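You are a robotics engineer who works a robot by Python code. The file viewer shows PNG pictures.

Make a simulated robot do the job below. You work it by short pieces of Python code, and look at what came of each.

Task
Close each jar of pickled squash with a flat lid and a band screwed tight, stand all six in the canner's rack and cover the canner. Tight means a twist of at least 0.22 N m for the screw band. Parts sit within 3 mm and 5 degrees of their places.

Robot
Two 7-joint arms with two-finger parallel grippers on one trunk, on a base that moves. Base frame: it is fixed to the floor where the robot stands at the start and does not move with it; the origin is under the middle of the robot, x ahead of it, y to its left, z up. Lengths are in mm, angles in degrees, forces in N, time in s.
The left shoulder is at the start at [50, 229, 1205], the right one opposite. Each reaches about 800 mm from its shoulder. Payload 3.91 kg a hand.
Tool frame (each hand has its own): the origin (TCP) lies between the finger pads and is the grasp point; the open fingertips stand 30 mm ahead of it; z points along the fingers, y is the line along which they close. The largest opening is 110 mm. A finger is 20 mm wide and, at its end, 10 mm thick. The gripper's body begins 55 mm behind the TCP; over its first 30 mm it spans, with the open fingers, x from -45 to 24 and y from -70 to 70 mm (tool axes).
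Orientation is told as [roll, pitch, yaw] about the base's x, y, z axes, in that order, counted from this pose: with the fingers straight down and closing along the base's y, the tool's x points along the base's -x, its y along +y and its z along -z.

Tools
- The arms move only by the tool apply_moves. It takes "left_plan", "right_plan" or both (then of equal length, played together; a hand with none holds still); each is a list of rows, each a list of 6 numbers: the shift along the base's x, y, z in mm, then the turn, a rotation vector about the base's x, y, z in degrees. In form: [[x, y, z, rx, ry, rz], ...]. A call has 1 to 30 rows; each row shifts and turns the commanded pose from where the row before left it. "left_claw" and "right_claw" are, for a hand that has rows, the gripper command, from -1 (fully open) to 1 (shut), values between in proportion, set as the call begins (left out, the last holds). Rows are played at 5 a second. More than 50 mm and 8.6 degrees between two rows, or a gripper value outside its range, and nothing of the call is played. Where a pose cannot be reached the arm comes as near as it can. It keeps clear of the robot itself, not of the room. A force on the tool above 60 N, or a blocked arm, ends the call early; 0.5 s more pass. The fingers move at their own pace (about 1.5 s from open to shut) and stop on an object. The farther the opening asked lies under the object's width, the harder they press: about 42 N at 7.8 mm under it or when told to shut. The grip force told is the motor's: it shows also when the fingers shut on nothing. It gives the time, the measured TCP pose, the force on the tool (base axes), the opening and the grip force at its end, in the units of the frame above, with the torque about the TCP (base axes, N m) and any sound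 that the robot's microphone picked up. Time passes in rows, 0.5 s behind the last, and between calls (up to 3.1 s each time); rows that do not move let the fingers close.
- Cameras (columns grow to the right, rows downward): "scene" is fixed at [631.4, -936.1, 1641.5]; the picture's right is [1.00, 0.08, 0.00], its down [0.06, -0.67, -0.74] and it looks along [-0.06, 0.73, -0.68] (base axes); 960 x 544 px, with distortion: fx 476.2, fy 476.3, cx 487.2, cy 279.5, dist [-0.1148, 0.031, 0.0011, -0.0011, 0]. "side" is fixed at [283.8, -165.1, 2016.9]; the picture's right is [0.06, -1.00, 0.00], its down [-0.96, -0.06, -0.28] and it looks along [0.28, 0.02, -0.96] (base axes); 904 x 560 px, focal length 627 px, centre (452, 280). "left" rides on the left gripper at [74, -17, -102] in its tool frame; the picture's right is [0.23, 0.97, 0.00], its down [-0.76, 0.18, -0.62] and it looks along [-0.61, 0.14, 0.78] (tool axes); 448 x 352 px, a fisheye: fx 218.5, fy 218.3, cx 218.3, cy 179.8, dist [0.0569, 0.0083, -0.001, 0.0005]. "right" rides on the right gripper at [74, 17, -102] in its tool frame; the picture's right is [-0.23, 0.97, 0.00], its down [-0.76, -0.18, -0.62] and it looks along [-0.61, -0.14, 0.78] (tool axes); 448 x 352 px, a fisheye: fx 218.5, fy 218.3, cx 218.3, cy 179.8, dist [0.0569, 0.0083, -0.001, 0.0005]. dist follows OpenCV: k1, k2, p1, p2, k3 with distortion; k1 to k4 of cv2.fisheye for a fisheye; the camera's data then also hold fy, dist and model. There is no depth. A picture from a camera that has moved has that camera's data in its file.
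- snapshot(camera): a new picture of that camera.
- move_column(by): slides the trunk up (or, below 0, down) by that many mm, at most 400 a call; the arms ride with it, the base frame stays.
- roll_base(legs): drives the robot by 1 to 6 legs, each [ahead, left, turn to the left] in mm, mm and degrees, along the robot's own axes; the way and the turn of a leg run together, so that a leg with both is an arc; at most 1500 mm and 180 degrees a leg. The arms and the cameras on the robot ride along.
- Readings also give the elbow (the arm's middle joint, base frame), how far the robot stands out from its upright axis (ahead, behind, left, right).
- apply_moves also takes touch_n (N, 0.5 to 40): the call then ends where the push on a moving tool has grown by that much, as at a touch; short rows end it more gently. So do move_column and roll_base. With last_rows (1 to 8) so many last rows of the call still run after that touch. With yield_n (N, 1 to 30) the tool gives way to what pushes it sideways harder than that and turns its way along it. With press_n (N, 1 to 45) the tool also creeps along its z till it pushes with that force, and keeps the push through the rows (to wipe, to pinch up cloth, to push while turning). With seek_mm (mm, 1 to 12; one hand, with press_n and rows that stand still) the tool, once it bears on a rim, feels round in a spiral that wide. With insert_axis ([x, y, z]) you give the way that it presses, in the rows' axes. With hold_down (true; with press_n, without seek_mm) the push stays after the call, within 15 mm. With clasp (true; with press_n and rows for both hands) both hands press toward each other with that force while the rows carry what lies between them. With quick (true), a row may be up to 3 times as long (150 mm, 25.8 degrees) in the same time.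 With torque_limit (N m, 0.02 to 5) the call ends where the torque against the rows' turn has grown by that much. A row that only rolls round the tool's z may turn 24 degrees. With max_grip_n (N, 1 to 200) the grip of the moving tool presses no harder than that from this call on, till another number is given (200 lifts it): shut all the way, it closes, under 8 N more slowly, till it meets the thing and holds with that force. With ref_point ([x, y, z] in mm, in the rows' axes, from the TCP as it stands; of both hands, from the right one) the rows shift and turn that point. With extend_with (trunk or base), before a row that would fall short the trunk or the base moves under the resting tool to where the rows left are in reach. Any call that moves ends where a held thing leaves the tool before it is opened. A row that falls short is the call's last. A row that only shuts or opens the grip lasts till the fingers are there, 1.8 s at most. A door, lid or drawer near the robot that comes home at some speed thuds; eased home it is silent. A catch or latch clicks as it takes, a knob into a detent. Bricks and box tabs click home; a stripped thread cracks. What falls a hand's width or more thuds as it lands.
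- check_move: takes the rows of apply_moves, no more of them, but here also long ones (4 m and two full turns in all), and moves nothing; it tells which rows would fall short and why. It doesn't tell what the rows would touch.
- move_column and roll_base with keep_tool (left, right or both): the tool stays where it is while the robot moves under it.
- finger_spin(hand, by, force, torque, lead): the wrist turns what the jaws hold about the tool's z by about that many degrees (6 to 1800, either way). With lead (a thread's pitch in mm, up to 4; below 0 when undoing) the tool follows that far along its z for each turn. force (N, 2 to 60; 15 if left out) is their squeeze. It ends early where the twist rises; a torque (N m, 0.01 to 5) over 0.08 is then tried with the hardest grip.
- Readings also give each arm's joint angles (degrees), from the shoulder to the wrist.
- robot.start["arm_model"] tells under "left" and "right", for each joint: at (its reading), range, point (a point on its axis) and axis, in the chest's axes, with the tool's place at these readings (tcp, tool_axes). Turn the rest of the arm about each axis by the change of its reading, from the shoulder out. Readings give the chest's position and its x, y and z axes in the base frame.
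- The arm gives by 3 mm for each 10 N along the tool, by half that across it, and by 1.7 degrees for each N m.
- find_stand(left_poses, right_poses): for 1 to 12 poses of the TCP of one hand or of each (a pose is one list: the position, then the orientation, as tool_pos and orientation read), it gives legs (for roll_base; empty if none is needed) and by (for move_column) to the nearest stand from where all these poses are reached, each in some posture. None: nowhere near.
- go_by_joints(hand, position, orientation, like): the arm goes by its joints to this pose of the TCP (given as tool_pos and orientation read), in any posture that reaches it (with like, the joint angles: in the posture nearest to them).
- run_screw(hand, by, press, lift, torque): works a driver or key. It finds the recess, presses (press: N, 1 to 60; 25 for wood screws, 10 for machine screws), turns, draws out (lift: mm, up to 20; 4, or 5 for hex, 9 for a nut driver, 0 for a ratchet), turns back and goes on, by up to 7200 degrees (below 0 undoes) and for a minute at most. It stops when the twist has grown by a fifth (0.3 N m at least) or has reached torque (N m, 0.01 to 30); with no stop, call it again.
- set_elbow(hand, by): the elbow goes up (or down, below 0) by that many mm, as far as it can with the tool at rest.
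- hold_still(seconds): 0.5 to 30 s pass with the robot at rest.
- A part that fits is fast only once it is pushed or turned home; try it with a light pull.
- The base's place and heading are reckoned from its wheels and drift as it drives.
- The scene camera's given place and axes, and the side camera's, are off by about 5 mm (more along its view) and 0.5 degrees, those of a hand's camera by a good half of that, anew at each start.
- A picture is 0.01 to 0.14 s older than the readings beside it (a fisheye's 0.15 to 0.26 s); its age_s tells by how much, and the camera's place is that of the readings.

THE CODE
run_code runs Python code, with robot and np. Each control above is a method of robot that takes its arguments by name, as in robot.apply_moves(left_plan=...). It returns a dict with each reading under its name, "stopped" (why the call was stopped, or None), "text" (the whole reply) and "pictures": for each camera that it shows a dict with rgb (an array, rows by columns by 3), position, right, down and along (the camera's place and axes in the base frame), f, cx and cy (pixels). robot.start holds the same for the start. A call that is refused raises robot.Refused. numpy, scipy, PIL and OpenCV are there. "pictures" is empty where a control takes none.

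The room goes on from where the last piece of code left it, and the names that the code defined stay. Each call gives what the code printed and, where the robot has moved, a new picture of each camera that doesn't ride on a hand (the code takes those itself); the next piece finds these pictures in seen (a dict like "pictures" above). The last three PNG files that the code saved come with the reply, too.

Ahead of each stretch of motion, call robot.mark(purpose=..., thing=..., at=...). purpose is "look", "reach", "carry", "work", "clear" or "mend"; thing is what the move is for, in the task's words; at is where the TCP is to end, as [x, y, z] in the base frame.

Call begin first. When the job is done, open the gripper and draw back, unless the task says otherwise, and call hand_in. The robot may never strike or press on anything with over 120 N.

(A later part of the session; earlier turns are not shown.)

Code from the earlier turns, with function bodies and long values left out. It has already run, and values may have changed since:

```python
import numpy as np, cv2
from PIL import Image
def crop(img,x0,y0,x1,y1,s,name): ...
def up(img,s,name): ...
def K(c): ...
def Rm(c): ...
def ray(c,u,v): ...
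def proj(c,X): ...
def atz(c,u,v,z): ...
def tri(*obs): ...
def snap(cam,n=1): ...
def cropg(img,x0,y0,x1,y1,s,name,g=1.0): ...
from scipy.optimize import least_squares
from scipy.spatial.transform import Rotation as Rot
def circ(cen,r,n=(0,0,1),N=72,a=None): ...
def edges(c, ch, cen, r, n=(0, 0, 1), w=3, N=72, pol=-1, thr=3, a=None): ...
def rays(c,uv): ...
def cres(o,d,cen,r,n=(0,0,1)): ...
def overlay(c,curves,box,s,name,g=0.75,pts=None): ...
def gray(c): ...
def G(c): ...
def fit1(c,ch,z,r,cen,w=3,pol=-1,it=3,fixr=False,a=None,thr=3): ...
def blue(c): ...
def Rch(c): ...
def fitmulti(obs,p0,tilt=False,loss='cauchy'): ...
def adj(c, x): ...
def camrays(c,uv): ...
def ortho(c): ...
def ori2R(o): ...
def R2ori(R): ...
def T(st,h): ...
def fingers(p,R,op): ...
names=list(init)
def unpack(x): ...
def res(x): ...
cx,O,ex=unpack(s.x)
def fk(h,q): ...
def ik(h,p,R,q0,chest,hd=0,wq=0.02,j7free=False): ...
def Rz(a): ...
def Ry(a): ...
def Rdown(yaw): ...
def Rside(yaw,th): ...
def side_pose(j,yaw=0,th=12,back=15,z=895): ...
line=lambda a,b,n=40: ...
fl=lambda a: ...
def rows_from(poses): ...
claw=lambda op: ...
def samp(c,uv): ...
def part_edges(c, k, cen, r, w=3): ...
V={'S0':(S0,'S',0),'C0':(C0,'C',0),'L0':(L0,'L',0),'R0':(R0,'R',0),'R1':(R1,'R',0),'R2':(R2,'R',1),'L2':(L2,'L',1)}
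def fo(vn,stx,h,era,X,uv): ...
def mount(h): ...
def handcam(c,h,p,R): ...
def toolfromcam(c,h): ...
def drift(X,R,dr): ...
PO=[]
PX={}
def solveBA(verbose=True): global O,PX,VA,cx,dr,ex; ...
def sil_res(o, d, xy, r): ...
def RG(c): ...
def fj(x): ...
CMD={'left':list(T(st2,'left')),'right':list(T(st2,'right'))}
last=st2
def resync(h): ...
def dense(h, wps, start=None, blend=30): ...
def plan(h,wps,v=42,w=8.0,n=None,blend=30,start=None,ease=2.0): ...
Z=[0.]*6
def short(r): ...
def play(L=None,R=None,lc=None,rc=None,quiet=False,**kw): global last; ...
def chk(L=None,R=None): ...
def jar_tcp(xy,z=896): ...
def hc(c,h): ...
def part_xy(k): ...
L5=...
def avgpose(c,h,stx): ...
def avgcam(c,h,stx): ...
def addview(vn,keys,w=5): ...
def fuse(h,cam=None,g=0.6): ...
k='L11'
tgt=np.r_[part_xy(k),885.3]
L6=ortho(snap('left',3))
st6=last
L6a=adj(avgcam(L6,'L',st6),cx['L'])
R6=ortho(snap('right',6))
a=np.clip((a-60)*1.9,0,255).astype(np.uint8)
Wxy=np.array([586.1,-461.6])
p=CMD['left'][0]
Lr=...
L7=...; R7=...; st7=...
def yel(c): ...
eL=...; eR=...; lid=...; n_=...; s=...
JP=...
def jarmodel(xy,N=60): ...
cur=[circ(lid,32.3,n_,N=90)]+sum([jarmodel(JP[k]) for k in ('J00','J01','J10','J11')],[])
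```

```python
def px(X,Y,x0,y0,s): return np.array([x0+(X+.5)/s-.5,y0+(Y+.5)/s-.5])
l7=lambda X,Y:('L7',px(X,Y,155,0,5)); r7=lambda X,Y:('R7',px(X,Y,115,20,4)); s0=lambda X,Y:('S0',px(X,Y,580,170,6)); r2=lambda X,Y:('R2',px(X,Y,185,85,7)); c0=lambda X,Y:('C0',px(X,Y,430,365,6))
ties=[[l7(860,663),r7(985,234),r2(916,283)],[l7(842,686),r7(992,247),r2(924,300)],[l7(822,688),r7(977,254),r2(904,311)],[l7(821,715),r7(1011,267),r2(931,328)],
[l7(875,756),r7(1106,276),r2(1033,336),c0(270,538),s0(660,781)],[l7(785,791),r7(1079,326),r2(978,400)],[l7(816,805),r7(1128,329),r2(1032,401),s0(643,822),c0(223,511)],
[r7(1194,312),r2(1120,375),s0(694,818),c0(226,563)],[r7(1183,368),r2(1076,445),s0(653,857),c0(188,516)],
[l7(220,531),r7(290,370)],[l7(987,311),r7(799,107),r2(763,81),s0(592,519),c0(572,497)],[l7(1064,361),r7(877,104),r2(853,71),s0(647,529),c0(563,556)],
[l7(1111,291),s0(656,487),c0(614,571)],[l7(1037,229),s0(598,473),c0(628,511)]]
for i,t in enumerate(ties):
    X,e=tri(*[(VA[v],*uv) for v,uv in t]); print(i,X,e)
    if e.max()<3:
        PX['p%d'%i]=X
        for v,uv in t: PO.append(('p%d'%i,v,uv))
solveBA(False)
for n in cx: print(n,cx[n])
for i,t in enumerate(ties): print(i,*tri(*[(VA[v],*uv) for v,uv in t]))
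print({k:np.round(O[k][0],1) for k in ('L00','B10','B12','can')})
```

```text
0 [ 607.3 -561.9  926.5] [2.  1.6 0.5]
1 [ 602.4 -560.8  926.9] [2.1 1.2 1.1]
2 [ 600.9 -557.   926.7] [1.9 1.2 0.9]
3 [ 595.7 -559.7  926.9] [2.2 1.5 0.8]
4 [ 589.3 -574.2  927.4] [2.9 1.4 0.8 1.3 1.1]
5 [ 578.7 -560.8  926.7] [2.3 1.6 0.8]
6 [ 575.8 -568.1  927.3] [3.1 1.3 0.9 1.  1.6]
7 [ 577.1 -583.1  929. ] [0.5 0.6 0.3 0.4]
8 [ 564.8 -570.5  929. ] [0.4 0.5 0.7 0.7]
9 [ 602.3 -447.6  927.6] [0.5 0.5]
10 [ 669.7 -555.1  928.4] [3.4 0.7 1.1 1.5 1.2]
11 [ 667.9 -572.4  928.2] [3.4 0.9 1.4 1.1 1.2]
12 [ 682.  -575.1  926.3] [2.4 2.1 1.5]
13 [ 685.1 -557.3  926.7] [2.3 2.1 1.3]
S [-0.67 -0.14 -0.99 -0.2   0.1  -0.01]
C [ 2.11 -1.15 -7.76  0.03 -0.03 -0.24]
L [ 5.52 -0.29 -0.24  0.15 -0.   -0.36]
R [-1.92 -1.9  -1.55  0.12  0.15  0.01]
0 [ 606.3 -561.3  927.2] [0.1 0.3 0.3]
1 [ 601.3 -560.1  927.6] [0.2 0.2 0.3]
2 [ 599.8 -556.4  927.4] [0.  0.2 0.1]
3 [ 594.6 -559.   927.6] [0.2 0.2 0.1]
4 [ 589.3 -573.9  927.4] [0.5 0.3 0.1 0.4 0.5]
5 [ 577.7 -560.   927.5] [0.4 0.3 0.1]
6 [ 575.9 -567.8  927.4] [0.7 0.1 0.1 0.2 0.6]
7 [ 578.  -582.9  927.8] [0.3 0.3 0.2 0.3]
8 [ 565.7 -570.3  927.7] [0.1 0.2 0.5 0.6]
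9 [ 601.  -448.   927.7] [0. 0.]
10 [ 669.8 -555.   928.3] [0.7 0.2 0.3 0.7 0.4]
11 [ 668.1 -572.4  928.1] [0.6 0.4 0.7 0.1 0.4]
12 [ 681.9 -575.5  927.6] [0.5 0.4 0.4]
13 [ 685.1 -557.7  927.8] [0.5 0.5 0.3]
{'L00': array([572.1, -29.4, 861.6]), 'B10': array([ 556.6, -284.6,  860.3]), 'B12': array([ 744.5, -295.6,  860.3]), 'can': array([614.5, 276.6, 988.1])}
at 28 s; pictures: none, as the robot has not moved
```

```python
def near_a(c,xy,half,N=30,far=False):
    v=np.array(xy)-c['position'][:2]; az=np.arctan2(v[1],v[0])+(0 if far else np.pi); return az+np.radians(np.linspace(-half,half,N))
prof={'bot':[846,34.3],'sh':[915,32.],'top':[927,28.],'rim':[944.5,30.5]}
def Rr2(c): return c['rgb'][:,:,0].astype(float)
spec=[('J00','L7','bot'),('J10','L7','bot'),('J11','L7','bot'),('J10','S0','bot'),('J11','S0','bot'),('J01','S0','bot'),('J02','S0','bot'),('J12','S0','bot'),('J10','C0','bot'),('J11','C0','bot'),('J12','C0','bot'),
('J00','R7','sh'),('J10','R7','sh'),('J11','R7','sh'),('J10','L7','sh'),('J11','L7','sh'),('J00','L7','sh'),('J01','R2','sh'),('J11','R2','sh'),('J12','R2','sh'),('J02','R2','sh'),
('J11','L7','top'),('J10','R7','top'),('J10','R2','top'),('J10','R7','rim'),('J10','L7','rim')]
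def jedge(c,xy,kind,w):
    z,r=prof[kind]
    if kind=='bot': return edges(c,RG(c),[*xy,z],r,w=w,thr=1.5,a=near_a(c,xy,70),pol=-1)
    if kind=='sh': return edges(c,G(c),[*xy,z],r,w=w,thr=1.5,a=near_a(c,xy,52),pol=1)
    if kind=='top': return edges(c,yel(c),[*xy,z],r,w=w,thr=3,a=near_a(c,xy,70,far=True),pol=-1)
    if kind=='rim': return edges(c,gray(c),[*xy,z],r,w=w,thr=0.7,a=near_a(c,xy,60,far=True),pol=0)
jk=list(JP); kinds=list(prof)
for it,w in enumerate((5,3,2)):
    JE=[(k,vn,kd,jedge(VA[vn],JP[k],kd,w if vn[0] in 'LR' else min(w,2.2))) for k,vn,kd in spec]
    JR=[(k,vn,kd,rays(VA[vn],e)) for k,vn,kd,e in JE if len(e)>3]
    def fj(x):
        out=[]
        for k,vn,kd,d in JR:
            i=jk.index(k); j=kinds.index(kd); c=VA[vn]
            out.append(cres(c['position'],d,[x[8+2*i],x[9+2*i],x[2*j]],x[2*j+1])*(1 if vn[0] in 'LR' else 0.6))
        return np.concatenate(out+[(x[:8]-np.array([846,34.3,915,32,927,28,944.5,30.5]))*0.1])
    s=least_squares(fj,np.r_[np.array([prof[k] for k in kinds]).ravel(),np.array([JP[k] for k in jk]).ravel()],loss='cauchy',f_scale=0.5)
    for j,kd in enumerate(kinds): prof[kd]=list(s.x[2*j:2*j+2])
    for i,k in enumerate(jk): JP[k]=s.x[8+2*i:10+2*i].copy()
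print({k:np.round(v,1) for k,v in prof.items()},JP,np.median(np.abs(s.fun)))
def jarmodel(xy,N=60): return [circ([*xy,z],r,N=N) for z,r in prof.values()]
def fitlid(cl,cr,lid,r=32.3,ch=yel):
    n_=(0,0,1)
    for it in range(3):
        eL=edges(cl,ch(cl),lid,r,n_,w=[6,3,2][it],N=120,thr=6); eR=edges(cr,ch(cr),lid,r,n_,w=[7,3,2][it],N=120,thr=6)
        D=[(cl['position'],rays(cl,eL),1),(cr['position'],rays(cr,eR),0.5)]
        s=least_squares(lambda p:np.concatenate([w*cres(o,d,p[:3],r,(p[3],p[4],1)) for o,d,w in D]),np.r_[lid,0,0],loss='cauchy',f_scale=0.4)
        lid=s.x[:3]; n_=(s.x[3],s.x[4],1)
    return lid,np.array(n_),np.median(np.abs(s.fun))
lid,n_,m=fitlid(VA['L7'],VA['R7'],lid); print(lid,n_,m)
cur=[circ(lid,32.3,n_,N=90)]+sum([jarmodel(JP[k]) for k in ('J00','J10','J11')],[])
overlay(VA['L7'],cur,(155,0,425,200),5,'a.png',0.65,pts=np.vstack([e for k,vn,kd,e in JE if vn=='L7']))
overlay(VA['R7'],cur,(115,20,448,235),4,'b.png',0.7,pts=np.vstack([e for k,vn,kd,e in JE if vn=='R7']))
```

```text
{'bot': array([848.2,  34.9]), 'sh': array([919.6,  32.2]), 'top': array([927.7,  27.8]), 'rim': array([944.6,  27.8])} {'J00': array([ 585.78, -460.81]), 'J01': array([ 686.34, -462.1 ]), 'J02': array([ 787.12, -462.64]), 'J10': array([ 585.  , -566.17]), 'J11': array([ 685.05, -566.99]), 'J12': array([ 784.99, -568.27])} 0.22380996371921355
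[ 583.43 -462.19  964.98] [-0.01 -0.    1.  ] 0.14378117666092294
at 28 s; pictures: a.png, b.png
```

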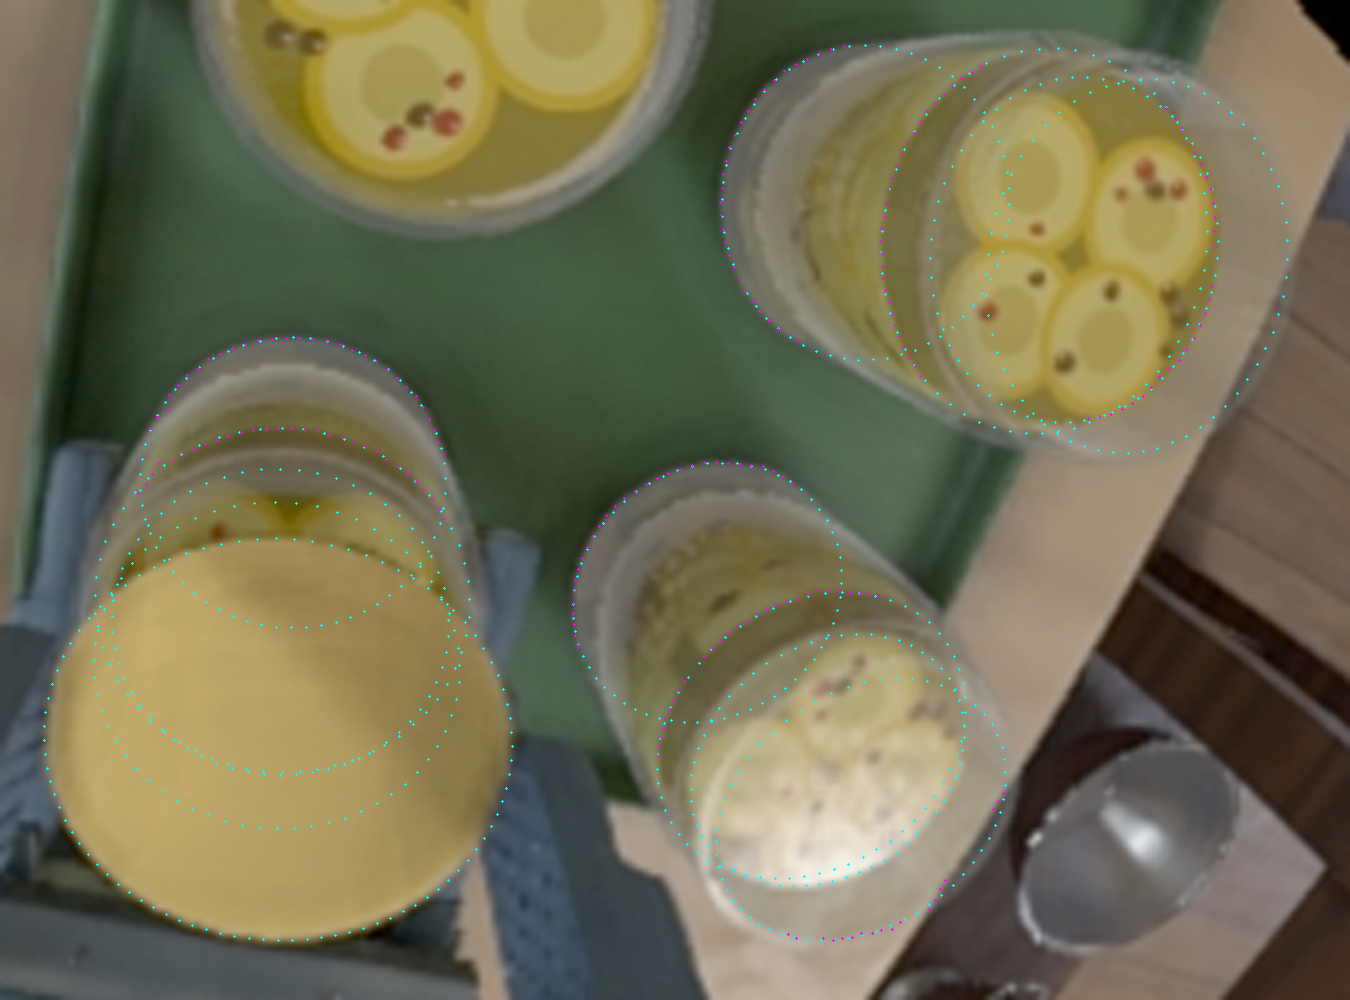

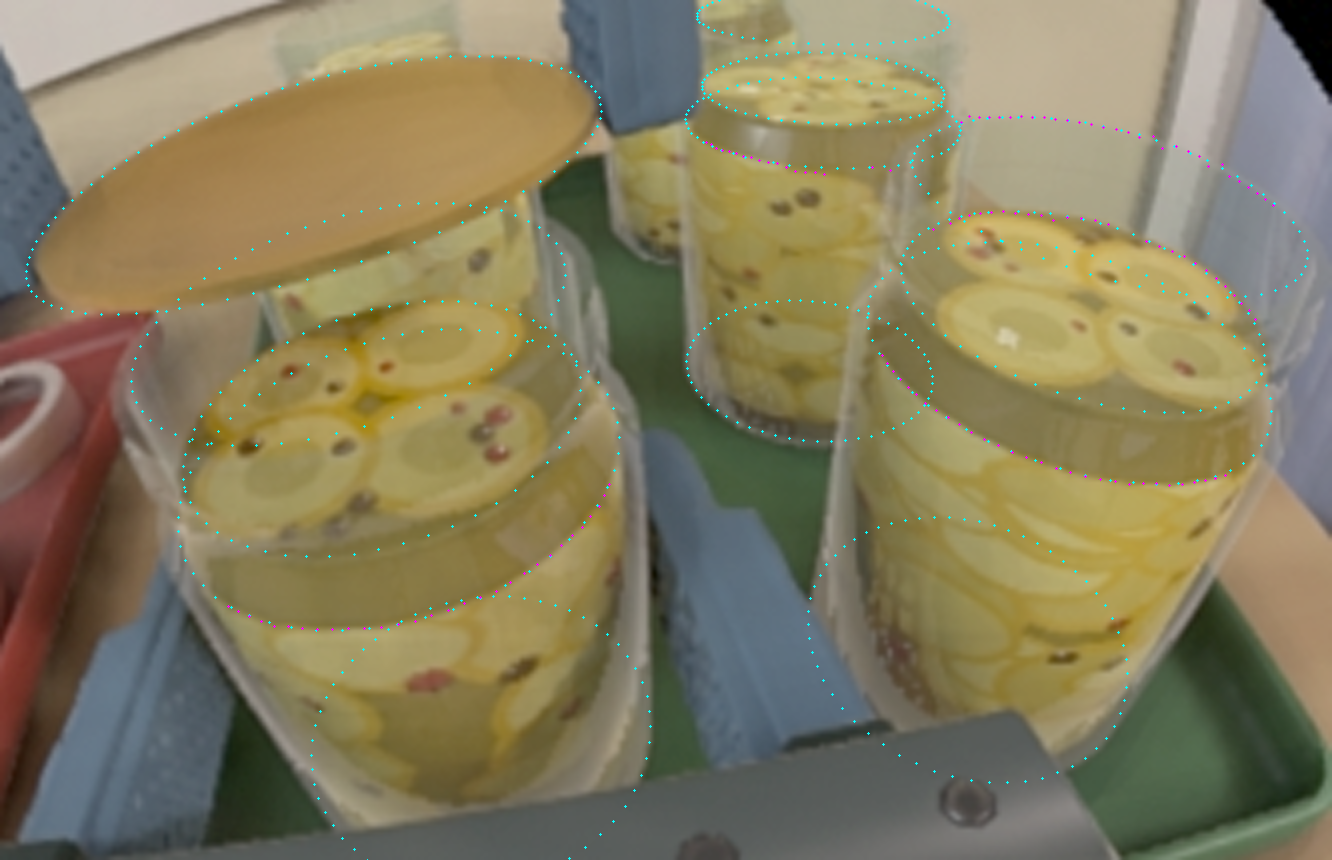

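```python
d=JP['J00']-lid[:2]; print(d)
rows=[[d[0]*.5,d[1]*.5,-5,0,0,0],[d[0]*.5,d[1]*.5,-5,0,0,0],[0,0,-4,0,0,0],[0,0,-2.5,0,0,0],[0,0,-1.5,0,0,0],[0,0,-1,0,0,0],[0,0,-1,0,0,0],[0,0,-1,0,0,0]]
play([fl(r_) for r_ in rows],touch_n=2.0)
L8=ortho(snap('left',3)); R8=ortho(snap('right',3)); st8=last
overlay(VA['R7']|{'rgb':R8['rgb']},[circ([*JP['J00'],945.5],32.3,N=90)],(110,20,300,200),6,'a.png',0.7)
overlay(hc(avgcam(L8,'L',st8),'L'),[circ([*JP['J00'],945.5],32.3,N=90)],(140,50,290,210),6,'b.png',0.7)
```

```text
[2.36 1.38]
t30.2 stopped=stopped in row 6 (left hand): the force on the tool changed by as much as was asked; the commanded pose now lies on the row's line, as far along as the tool got
 l [588.0, -462.2, 975.4] [0.0, 0.0, 179.9] F[-0.1, 0.3, 0.8] T[0.04, -0.01, -0.02] op62.1 g7.0 q[90, -1, -98, 71, -87, 83, 89]
 r [571.3, -461.5, 898.7] [-0.7, 78.0, 179.4] F[0.2, 0.0, -0.2] T[0.0, -0.01, 0.0] op68.2 g41.7 q[10, 32, -53, 115, -41, -43, -110] chestz 1198.8
  ! stopped in row 6 (left hand): the force on the tool changed by as much as was asked; the commanded pose now lies on the row's line, as far along as the tool got
at 30 s; pictures: scene, side, a.png, b.png
```

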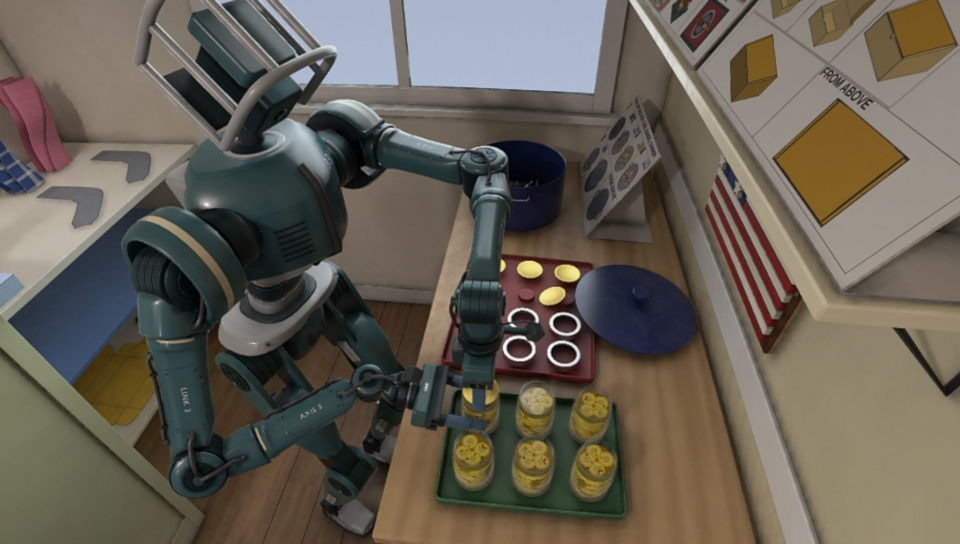

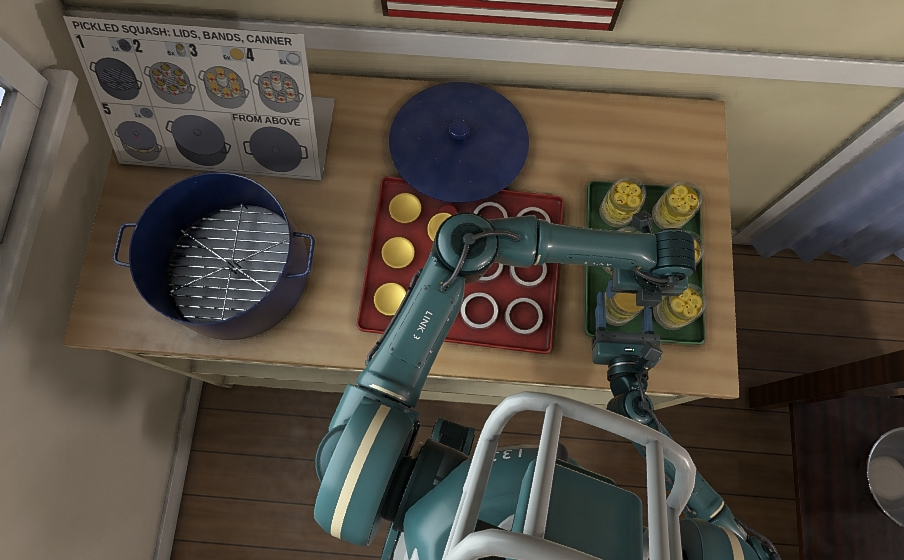

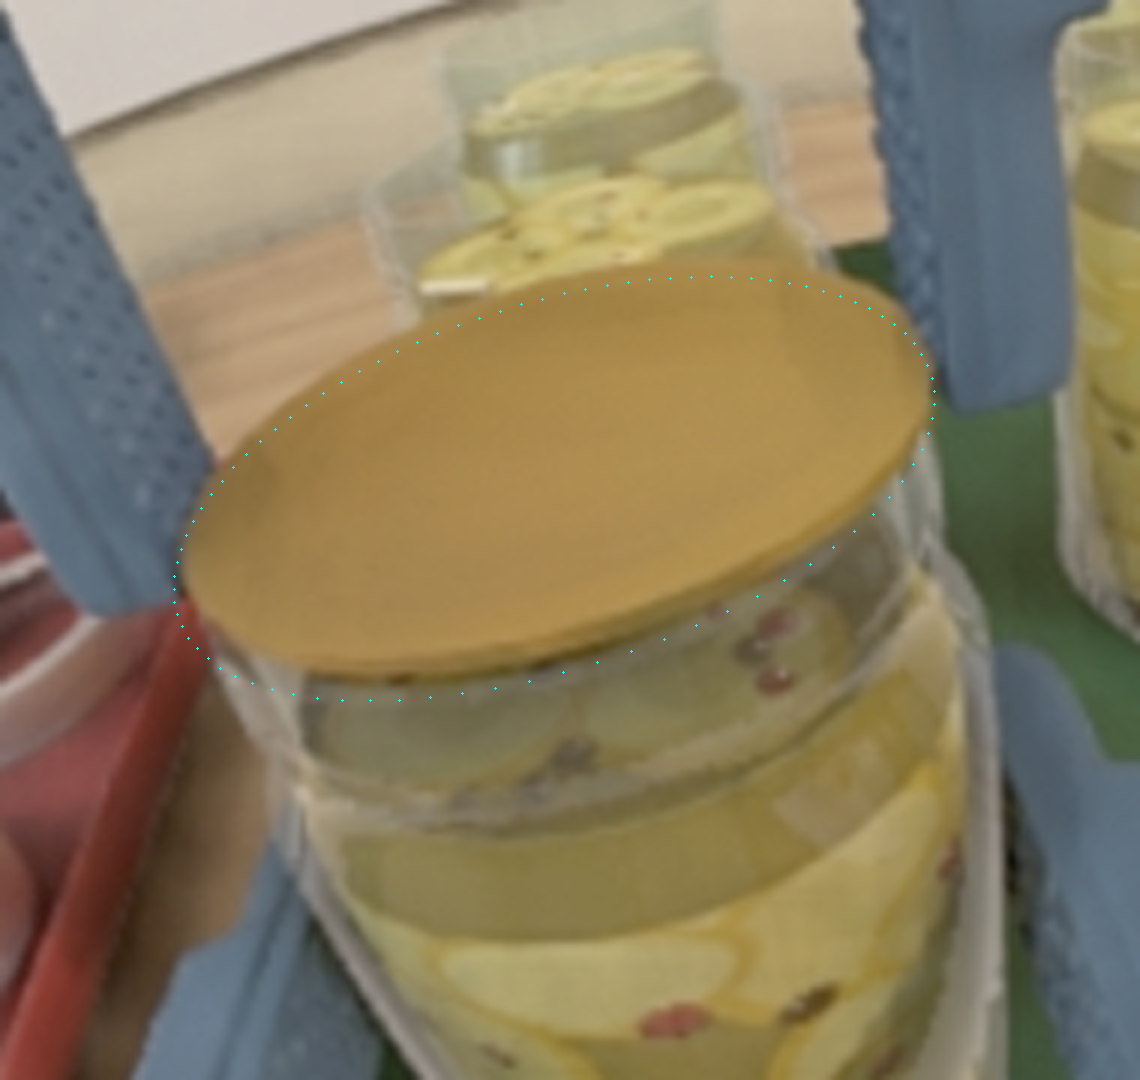

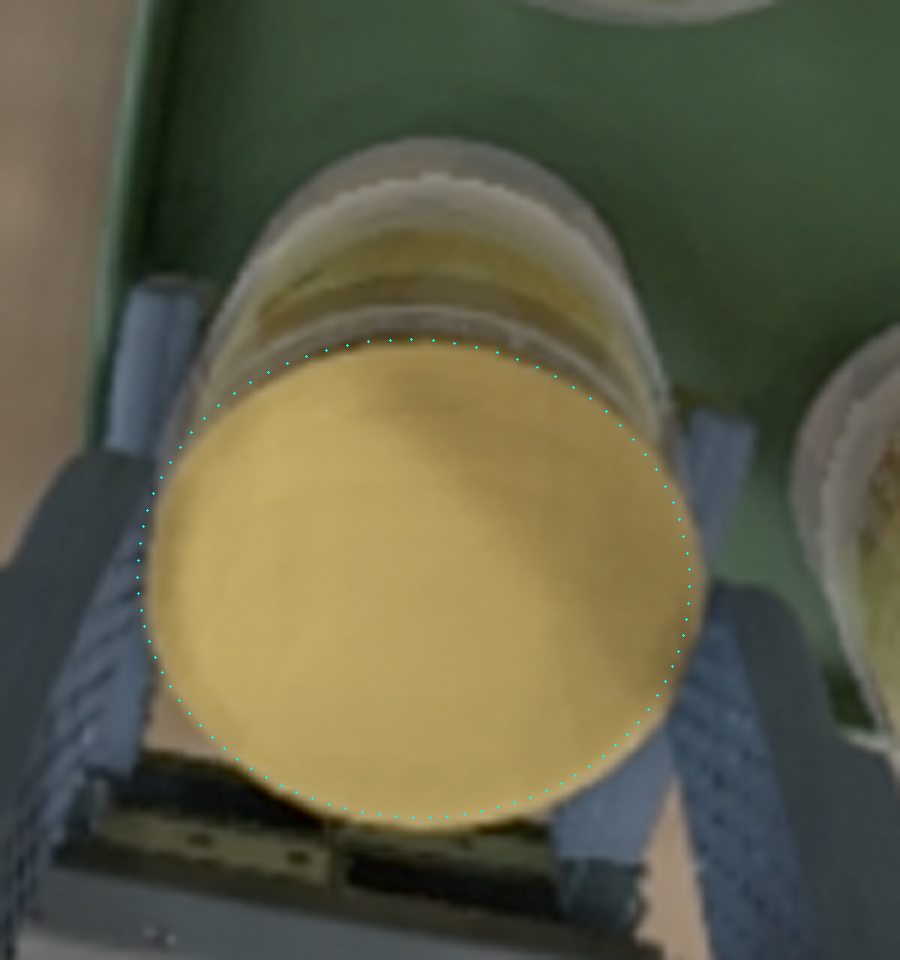

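```python
def register(cl,cr,jxy,part,r,ch=yel,use=('bot','sh'),aL=None,aR=None,show=False,pol=-1):
    # joint fit: jar axis, part circle and small shifts of both hand views
    x=np.r_[jxy,part,0,0,np.zeros(12)]
    sg=np.array([.8,.8,.8,.15,.15,.15])
    for it,w in enumerate((5,3,2)):
        a=adj(cl,x[7:13]); b=adj(cr,x[13:19]); n_=(x[5],x[6],1); ob=[]
        for kd in use: ob.append((0,kd,jedge(a,x[:2],kd,min(w,3))))
        ob.append((1,'sh',jedge(b,x[:2],'sh',w)))
        ob.append((0,'p',edges(a,ch(a),x[2:5],r,n_,w=w+1,N=100,thr=5,a=aL,pol=pol))); ob.append((1,'p',edges(b,ch(b),x[2:5],r,n_,w=w+2,N=100,thr=5,a=aR,pol=pol)))
        ob=[(i,kd,e,camrays((cl,cr)[i],e)) for i,kd,e in ob if len(e)>4]
        def f(x):
            cc=(adj(cl,x[7:13]),adj(cr,x[13:19])); out=[]
            for i,kd,e,d in ob:
                c=cc[i]
                if kd=='p': out.append(cres(c['position'],d@Rm(c),x[2:5],r,(x[5],x[6],1))*(1,0.6)[i]/0.4*0.6)
                else: out.append(cres(c['position'],d@Rm(c),[x[0],x[1],prof[kd][0]],prof[kd][1])/0.4)
            a_=np.concatenate(out); a_=np.sign(a_)*np.sqrt(np.log1p(a_*a_/2)*2)
            return np.r_[a_,x[7:13]/sg,x[13:19]/sg,x[5:7]/0.1]
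        s=least_squares(f,x); x=s.x
    a=adj(cl,x[7:13]); b=adj(cr,x[13:19])
    print('jar',x[:2].round(1),'part',x[2:5].round(1),'tilt',np.degrees(x[5:7]).round(1),'off',(x[2:4]-x[:2]).round(2),'res',np.median(np.abs(s.fun)).round(2),[len(o[2]) for o in ob])
    if show:
        cur=[circ(x[2:5],r,(x[5],x[6],1),N=70),circ([x[0],x[1],prof['sh'][0]],prof['sh'][1],N=50),circ([x[0],x[1],prof['bot'][0]],prof['bot'][1],N=50)]
        i1=overlay(a,cur,(135,50,295,220),4,None,0.7); i2=overlay(b,cur,(110,25,300,195),4,None,0.7)
        Image.fromarray(np.hstack([i1,i2])).save(show if isinstance(show,str) else 'a.png')
    return x
cl=hc(avgcam(L8,'L',st8),'L'); cr=hc(avgcam(R8,'R',st8),'R')
x=register(cl,cr,JP['J00'],[*JP['J00'],948],32.3,use=('bot',),show=True)
x7=register(hc(V['L7'][0],'L'),hc(V['R7'][0],'R'),JP['J00'],lid,32.3)
print(avgpose(L8,'L',st8)[0])
cropg(R8['rgb'],130,85,280,175,9,'b.png',0.9)
```

```text
jar [ 586.3 -461.1] part [ 586.6 -462.1  947.4] tilt [-0.  -0.1] off [ 0.28 -1.  ] res 0.27 [30, 30, 100, 82]
jar [ 586.1 -461.3] part [ 583.9 -462.7  964.9] tilt [-0.4 -0.1] off [-2.12 -1.4 ] res 0.29 [30, 30, 30, 91, 91]
[ 587.86 -461.84  975.17]
at 30 s; pictures: a.png, b.png
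```

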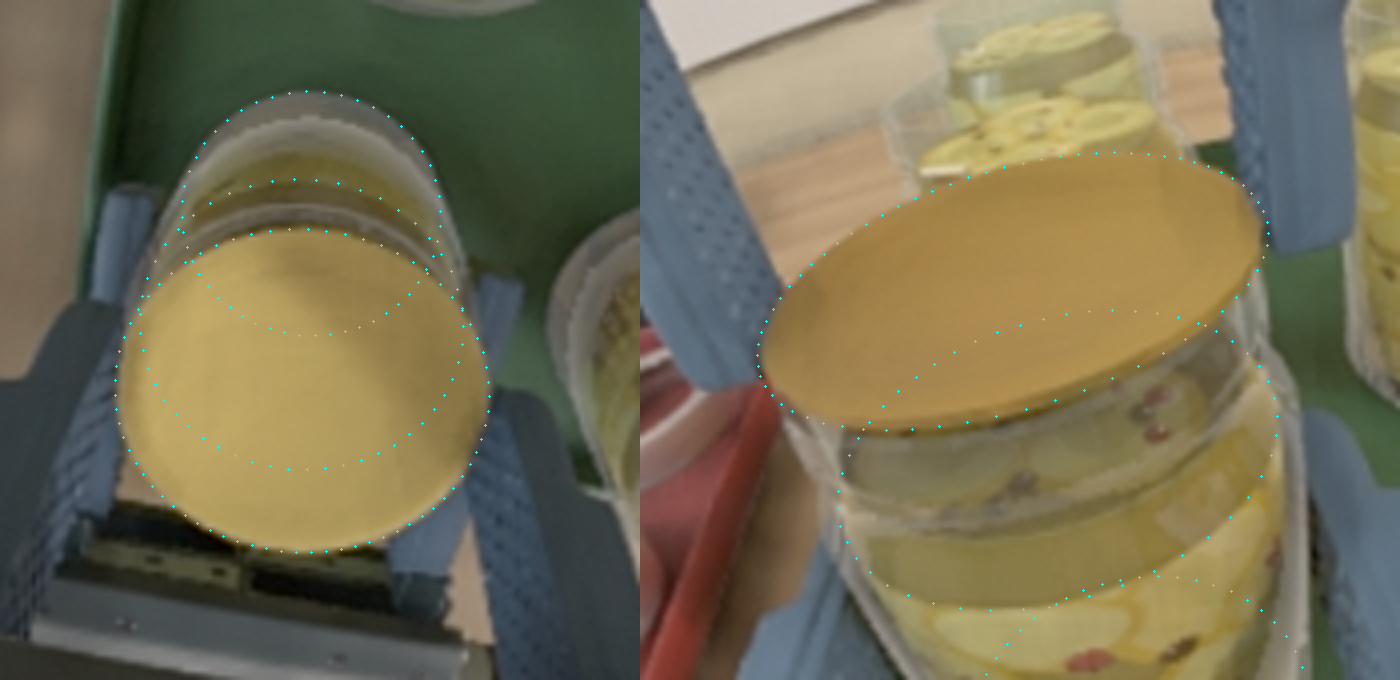

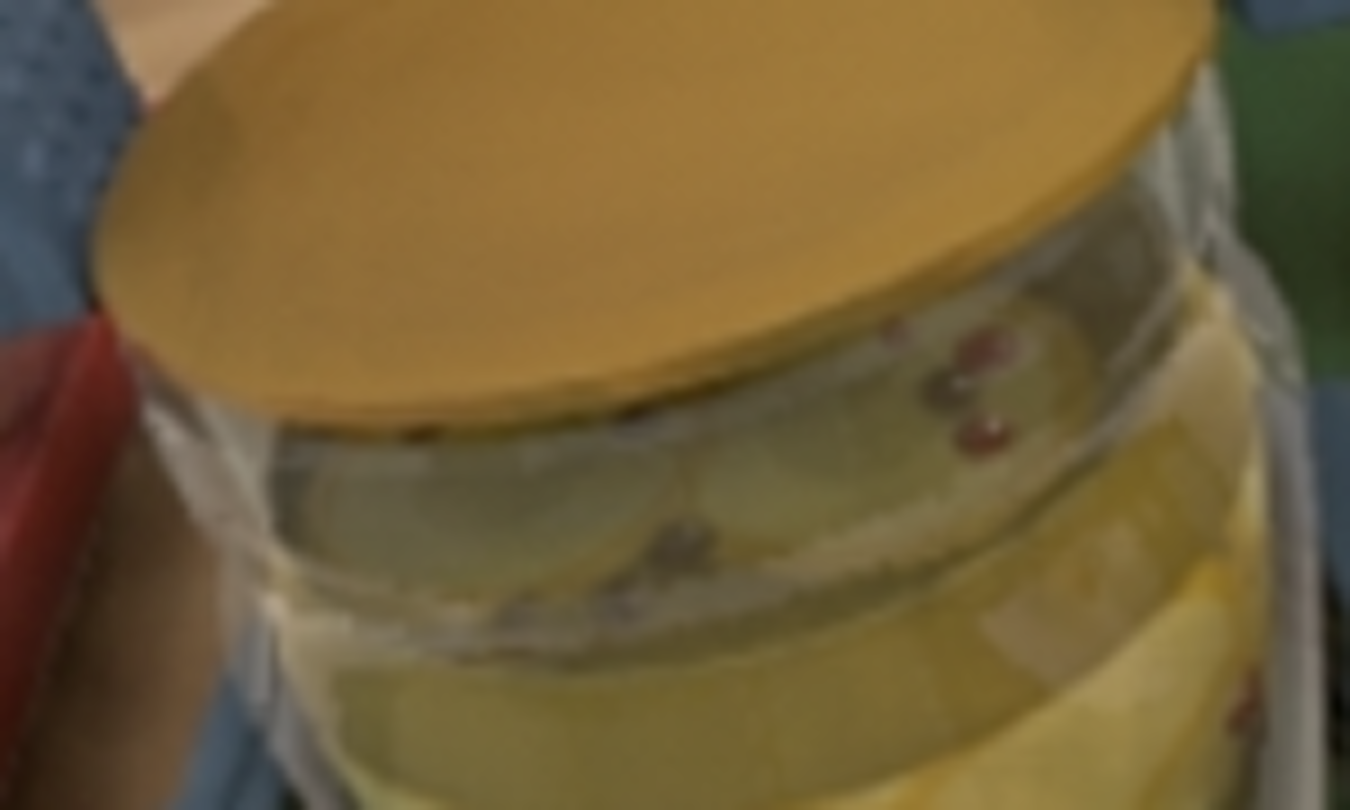

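```python
play([[-0.3,1.0,-0.5,0,0,0],[0,0,-1.1,0,0,0],[0,0,-1.0,0,0,0],Z,Z])
L9=ortho(snap('left',3)); R9=ortho(snap('right',3)); st9=last
cl=hc(avgcam(L9,'L',st9),'L'); cr=hc(avgcam(R9,'R',st9),'R')
x=register(cl,cr,JP['J00'],[*JP['J00'],945],32.3,use=('bot',),show=True)
cropg(R9['rgb'],130,85,280,175,9,'b.png',0.9)
```

```text
t31.2 stopped=None
 l [588.3, -461.0, 971.8] [0.1, 0.0, 179.9] F[-0.6, -0.3, 1.1] T[-0.05, 0.0, -0.03] op62.1 g7.0 q[90, 0, -98, 72, -87, 83, 90]
 r [571.3, -461.5, 898.7] [-0.6, 78.0, 179.4] F[0.5, 1.3, -0.1] T[0.0, 0.02, 0.01] op68.2 g41.7 q[10, 32, -53, 115, -40, -43, -110] chestz 1198.8
jar [ 585.9 -461.1] part [ 586.3 -461.2  945.3] tilt [0. 0.] off [ 0.38 -0.12] res 0.27 [30, 30, 100, 83]
at 31 s; pictures: scene, side, a.png, b.png
```

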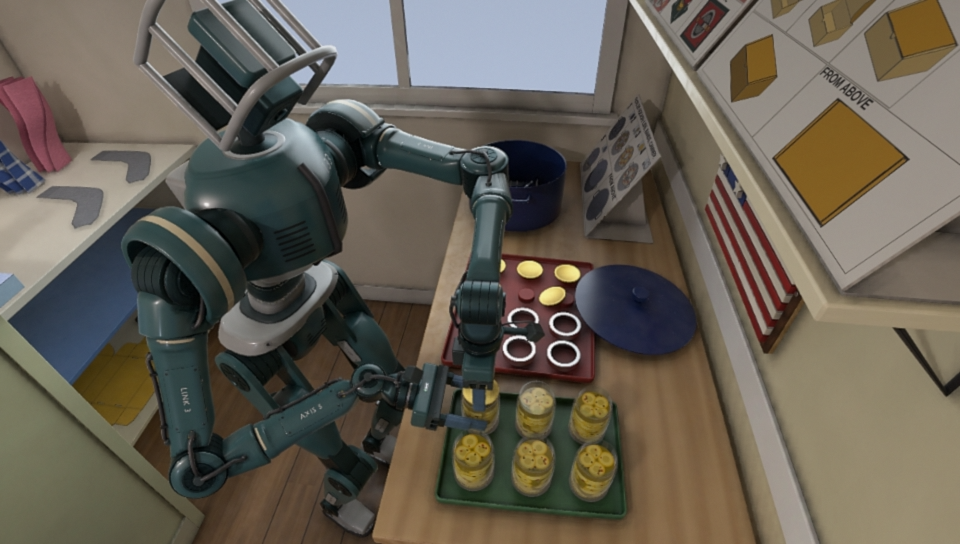

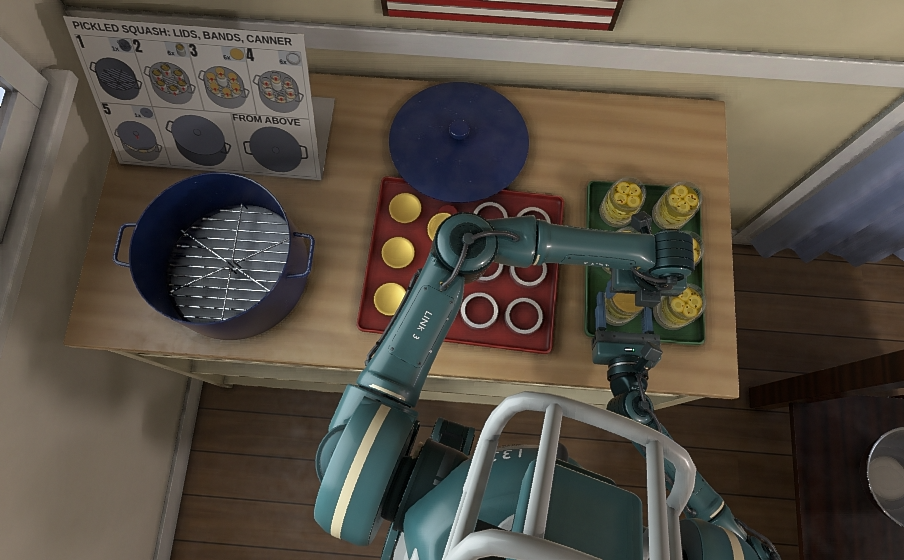

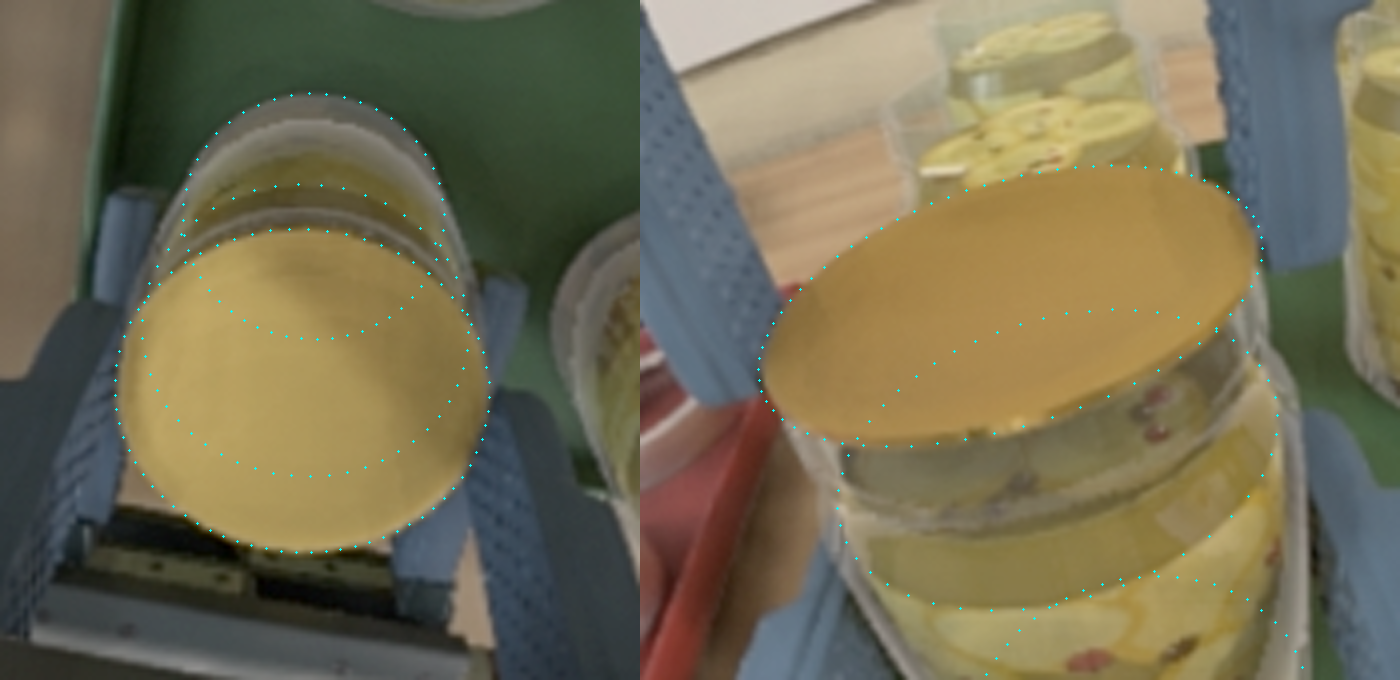

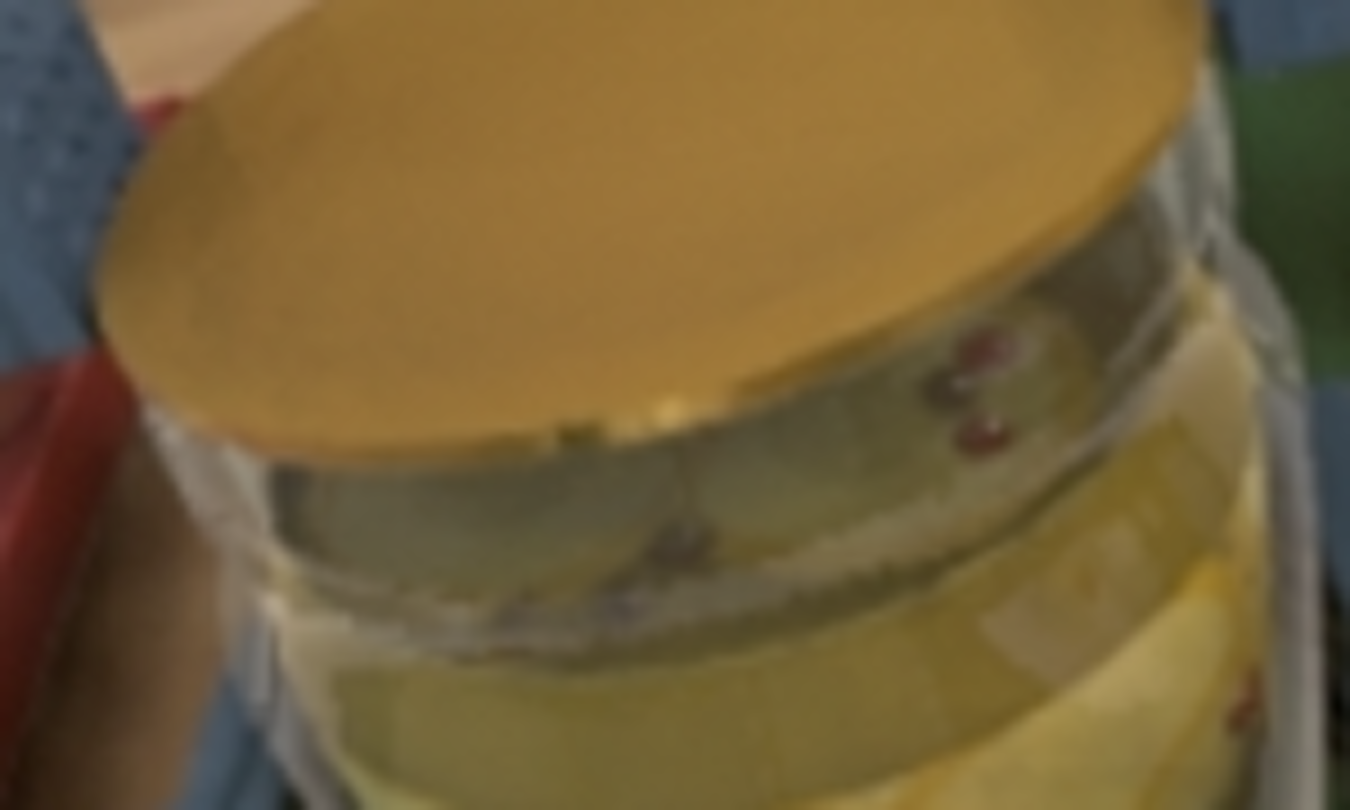

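```python
fuse('left',L9,0.8)
p=CMD['left'][0].copy(); k='B10'; ZB=878.5
robot.mark(purpose='clear',thing='flat lid',at=fl(p+[0,0,30]))
play([Z],lc=claw(82))
Lr=plan('left',[(p+[0,0,32],Rdown(180),14),(np.r_[part_xy(k)+[8,-55],1000],Rdown(205),45),(np.r_[part_xy(k),ZB+60],Rdown(220),25),(np.r_[part_xy(k),ZB+32],Rdown(222))])
print(len(Lr))
if chk(Lr):
    robot.mark(purpose='reach',thing='band',at=fl(np.r_[part_xy(k),ZB]))
    play(Lr)
    L10=ortho(snap('left',3)); R10=ortho(snap('right',3)); st10=last
    V['L10']=(avgcam(L10,'L',st10),'L',1); e=addview('L10',['B10','B00','B11','B01','L10'],w=6)
    overlay(hc(V['L10'][0],'L'),[circ(O[k][0],O[k][1],N=60) for k in names],(0,0,448,260),3,'a.png',0.8,pts=e)
    overlay(hc(avgcam(R10,'R',st10),'R'),[circ([585.9,-461.1,945.3],32.3,N=70)],(110,25,300,195),6,'b.png',0.8)
```

```text
t32.0 stopped=None
 l [588.4, -461.6, 971.7] [0.1, 0.0, 179.9] F[-0.3, -0.4, 0.2] T[0.01, -0.02, 0.0] op82.4 g0.0 q[90, 0, -98, 72, -87, 83, 90]
 r [571.3, -461.5, 898.7] [-0.7, 78.0, 179.4] F[-0.7, 1.0, -0.8] T[-0.01, 0.01, 0.01] op68.2 g41.7 q[10, 32, -53, 115, -41, -43, -110] chestz 1198.8
8
t34.0 stopped=None
 l [557.6, -283.9, 909.3] [0.1, 0.2, -137.9] F[0.2, 0.0, 0.4] T[-0.01, 0.03, 0.04] op82.4 g0.0 q[86, 31, -105, 111, -99, 76, 141]
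 r [571.2, -461.5, 898.7] [-0.6, 78.0, 179.4] F[0.2, 0.0, 0.0] T[-0.02, -0.02, 0.0] op68.2 g41.8 q[10, 32, -53, 115, -41, -43, -110] chestz 1198.8
at 34 s; pictures: scene, side, a.png, b.png
```

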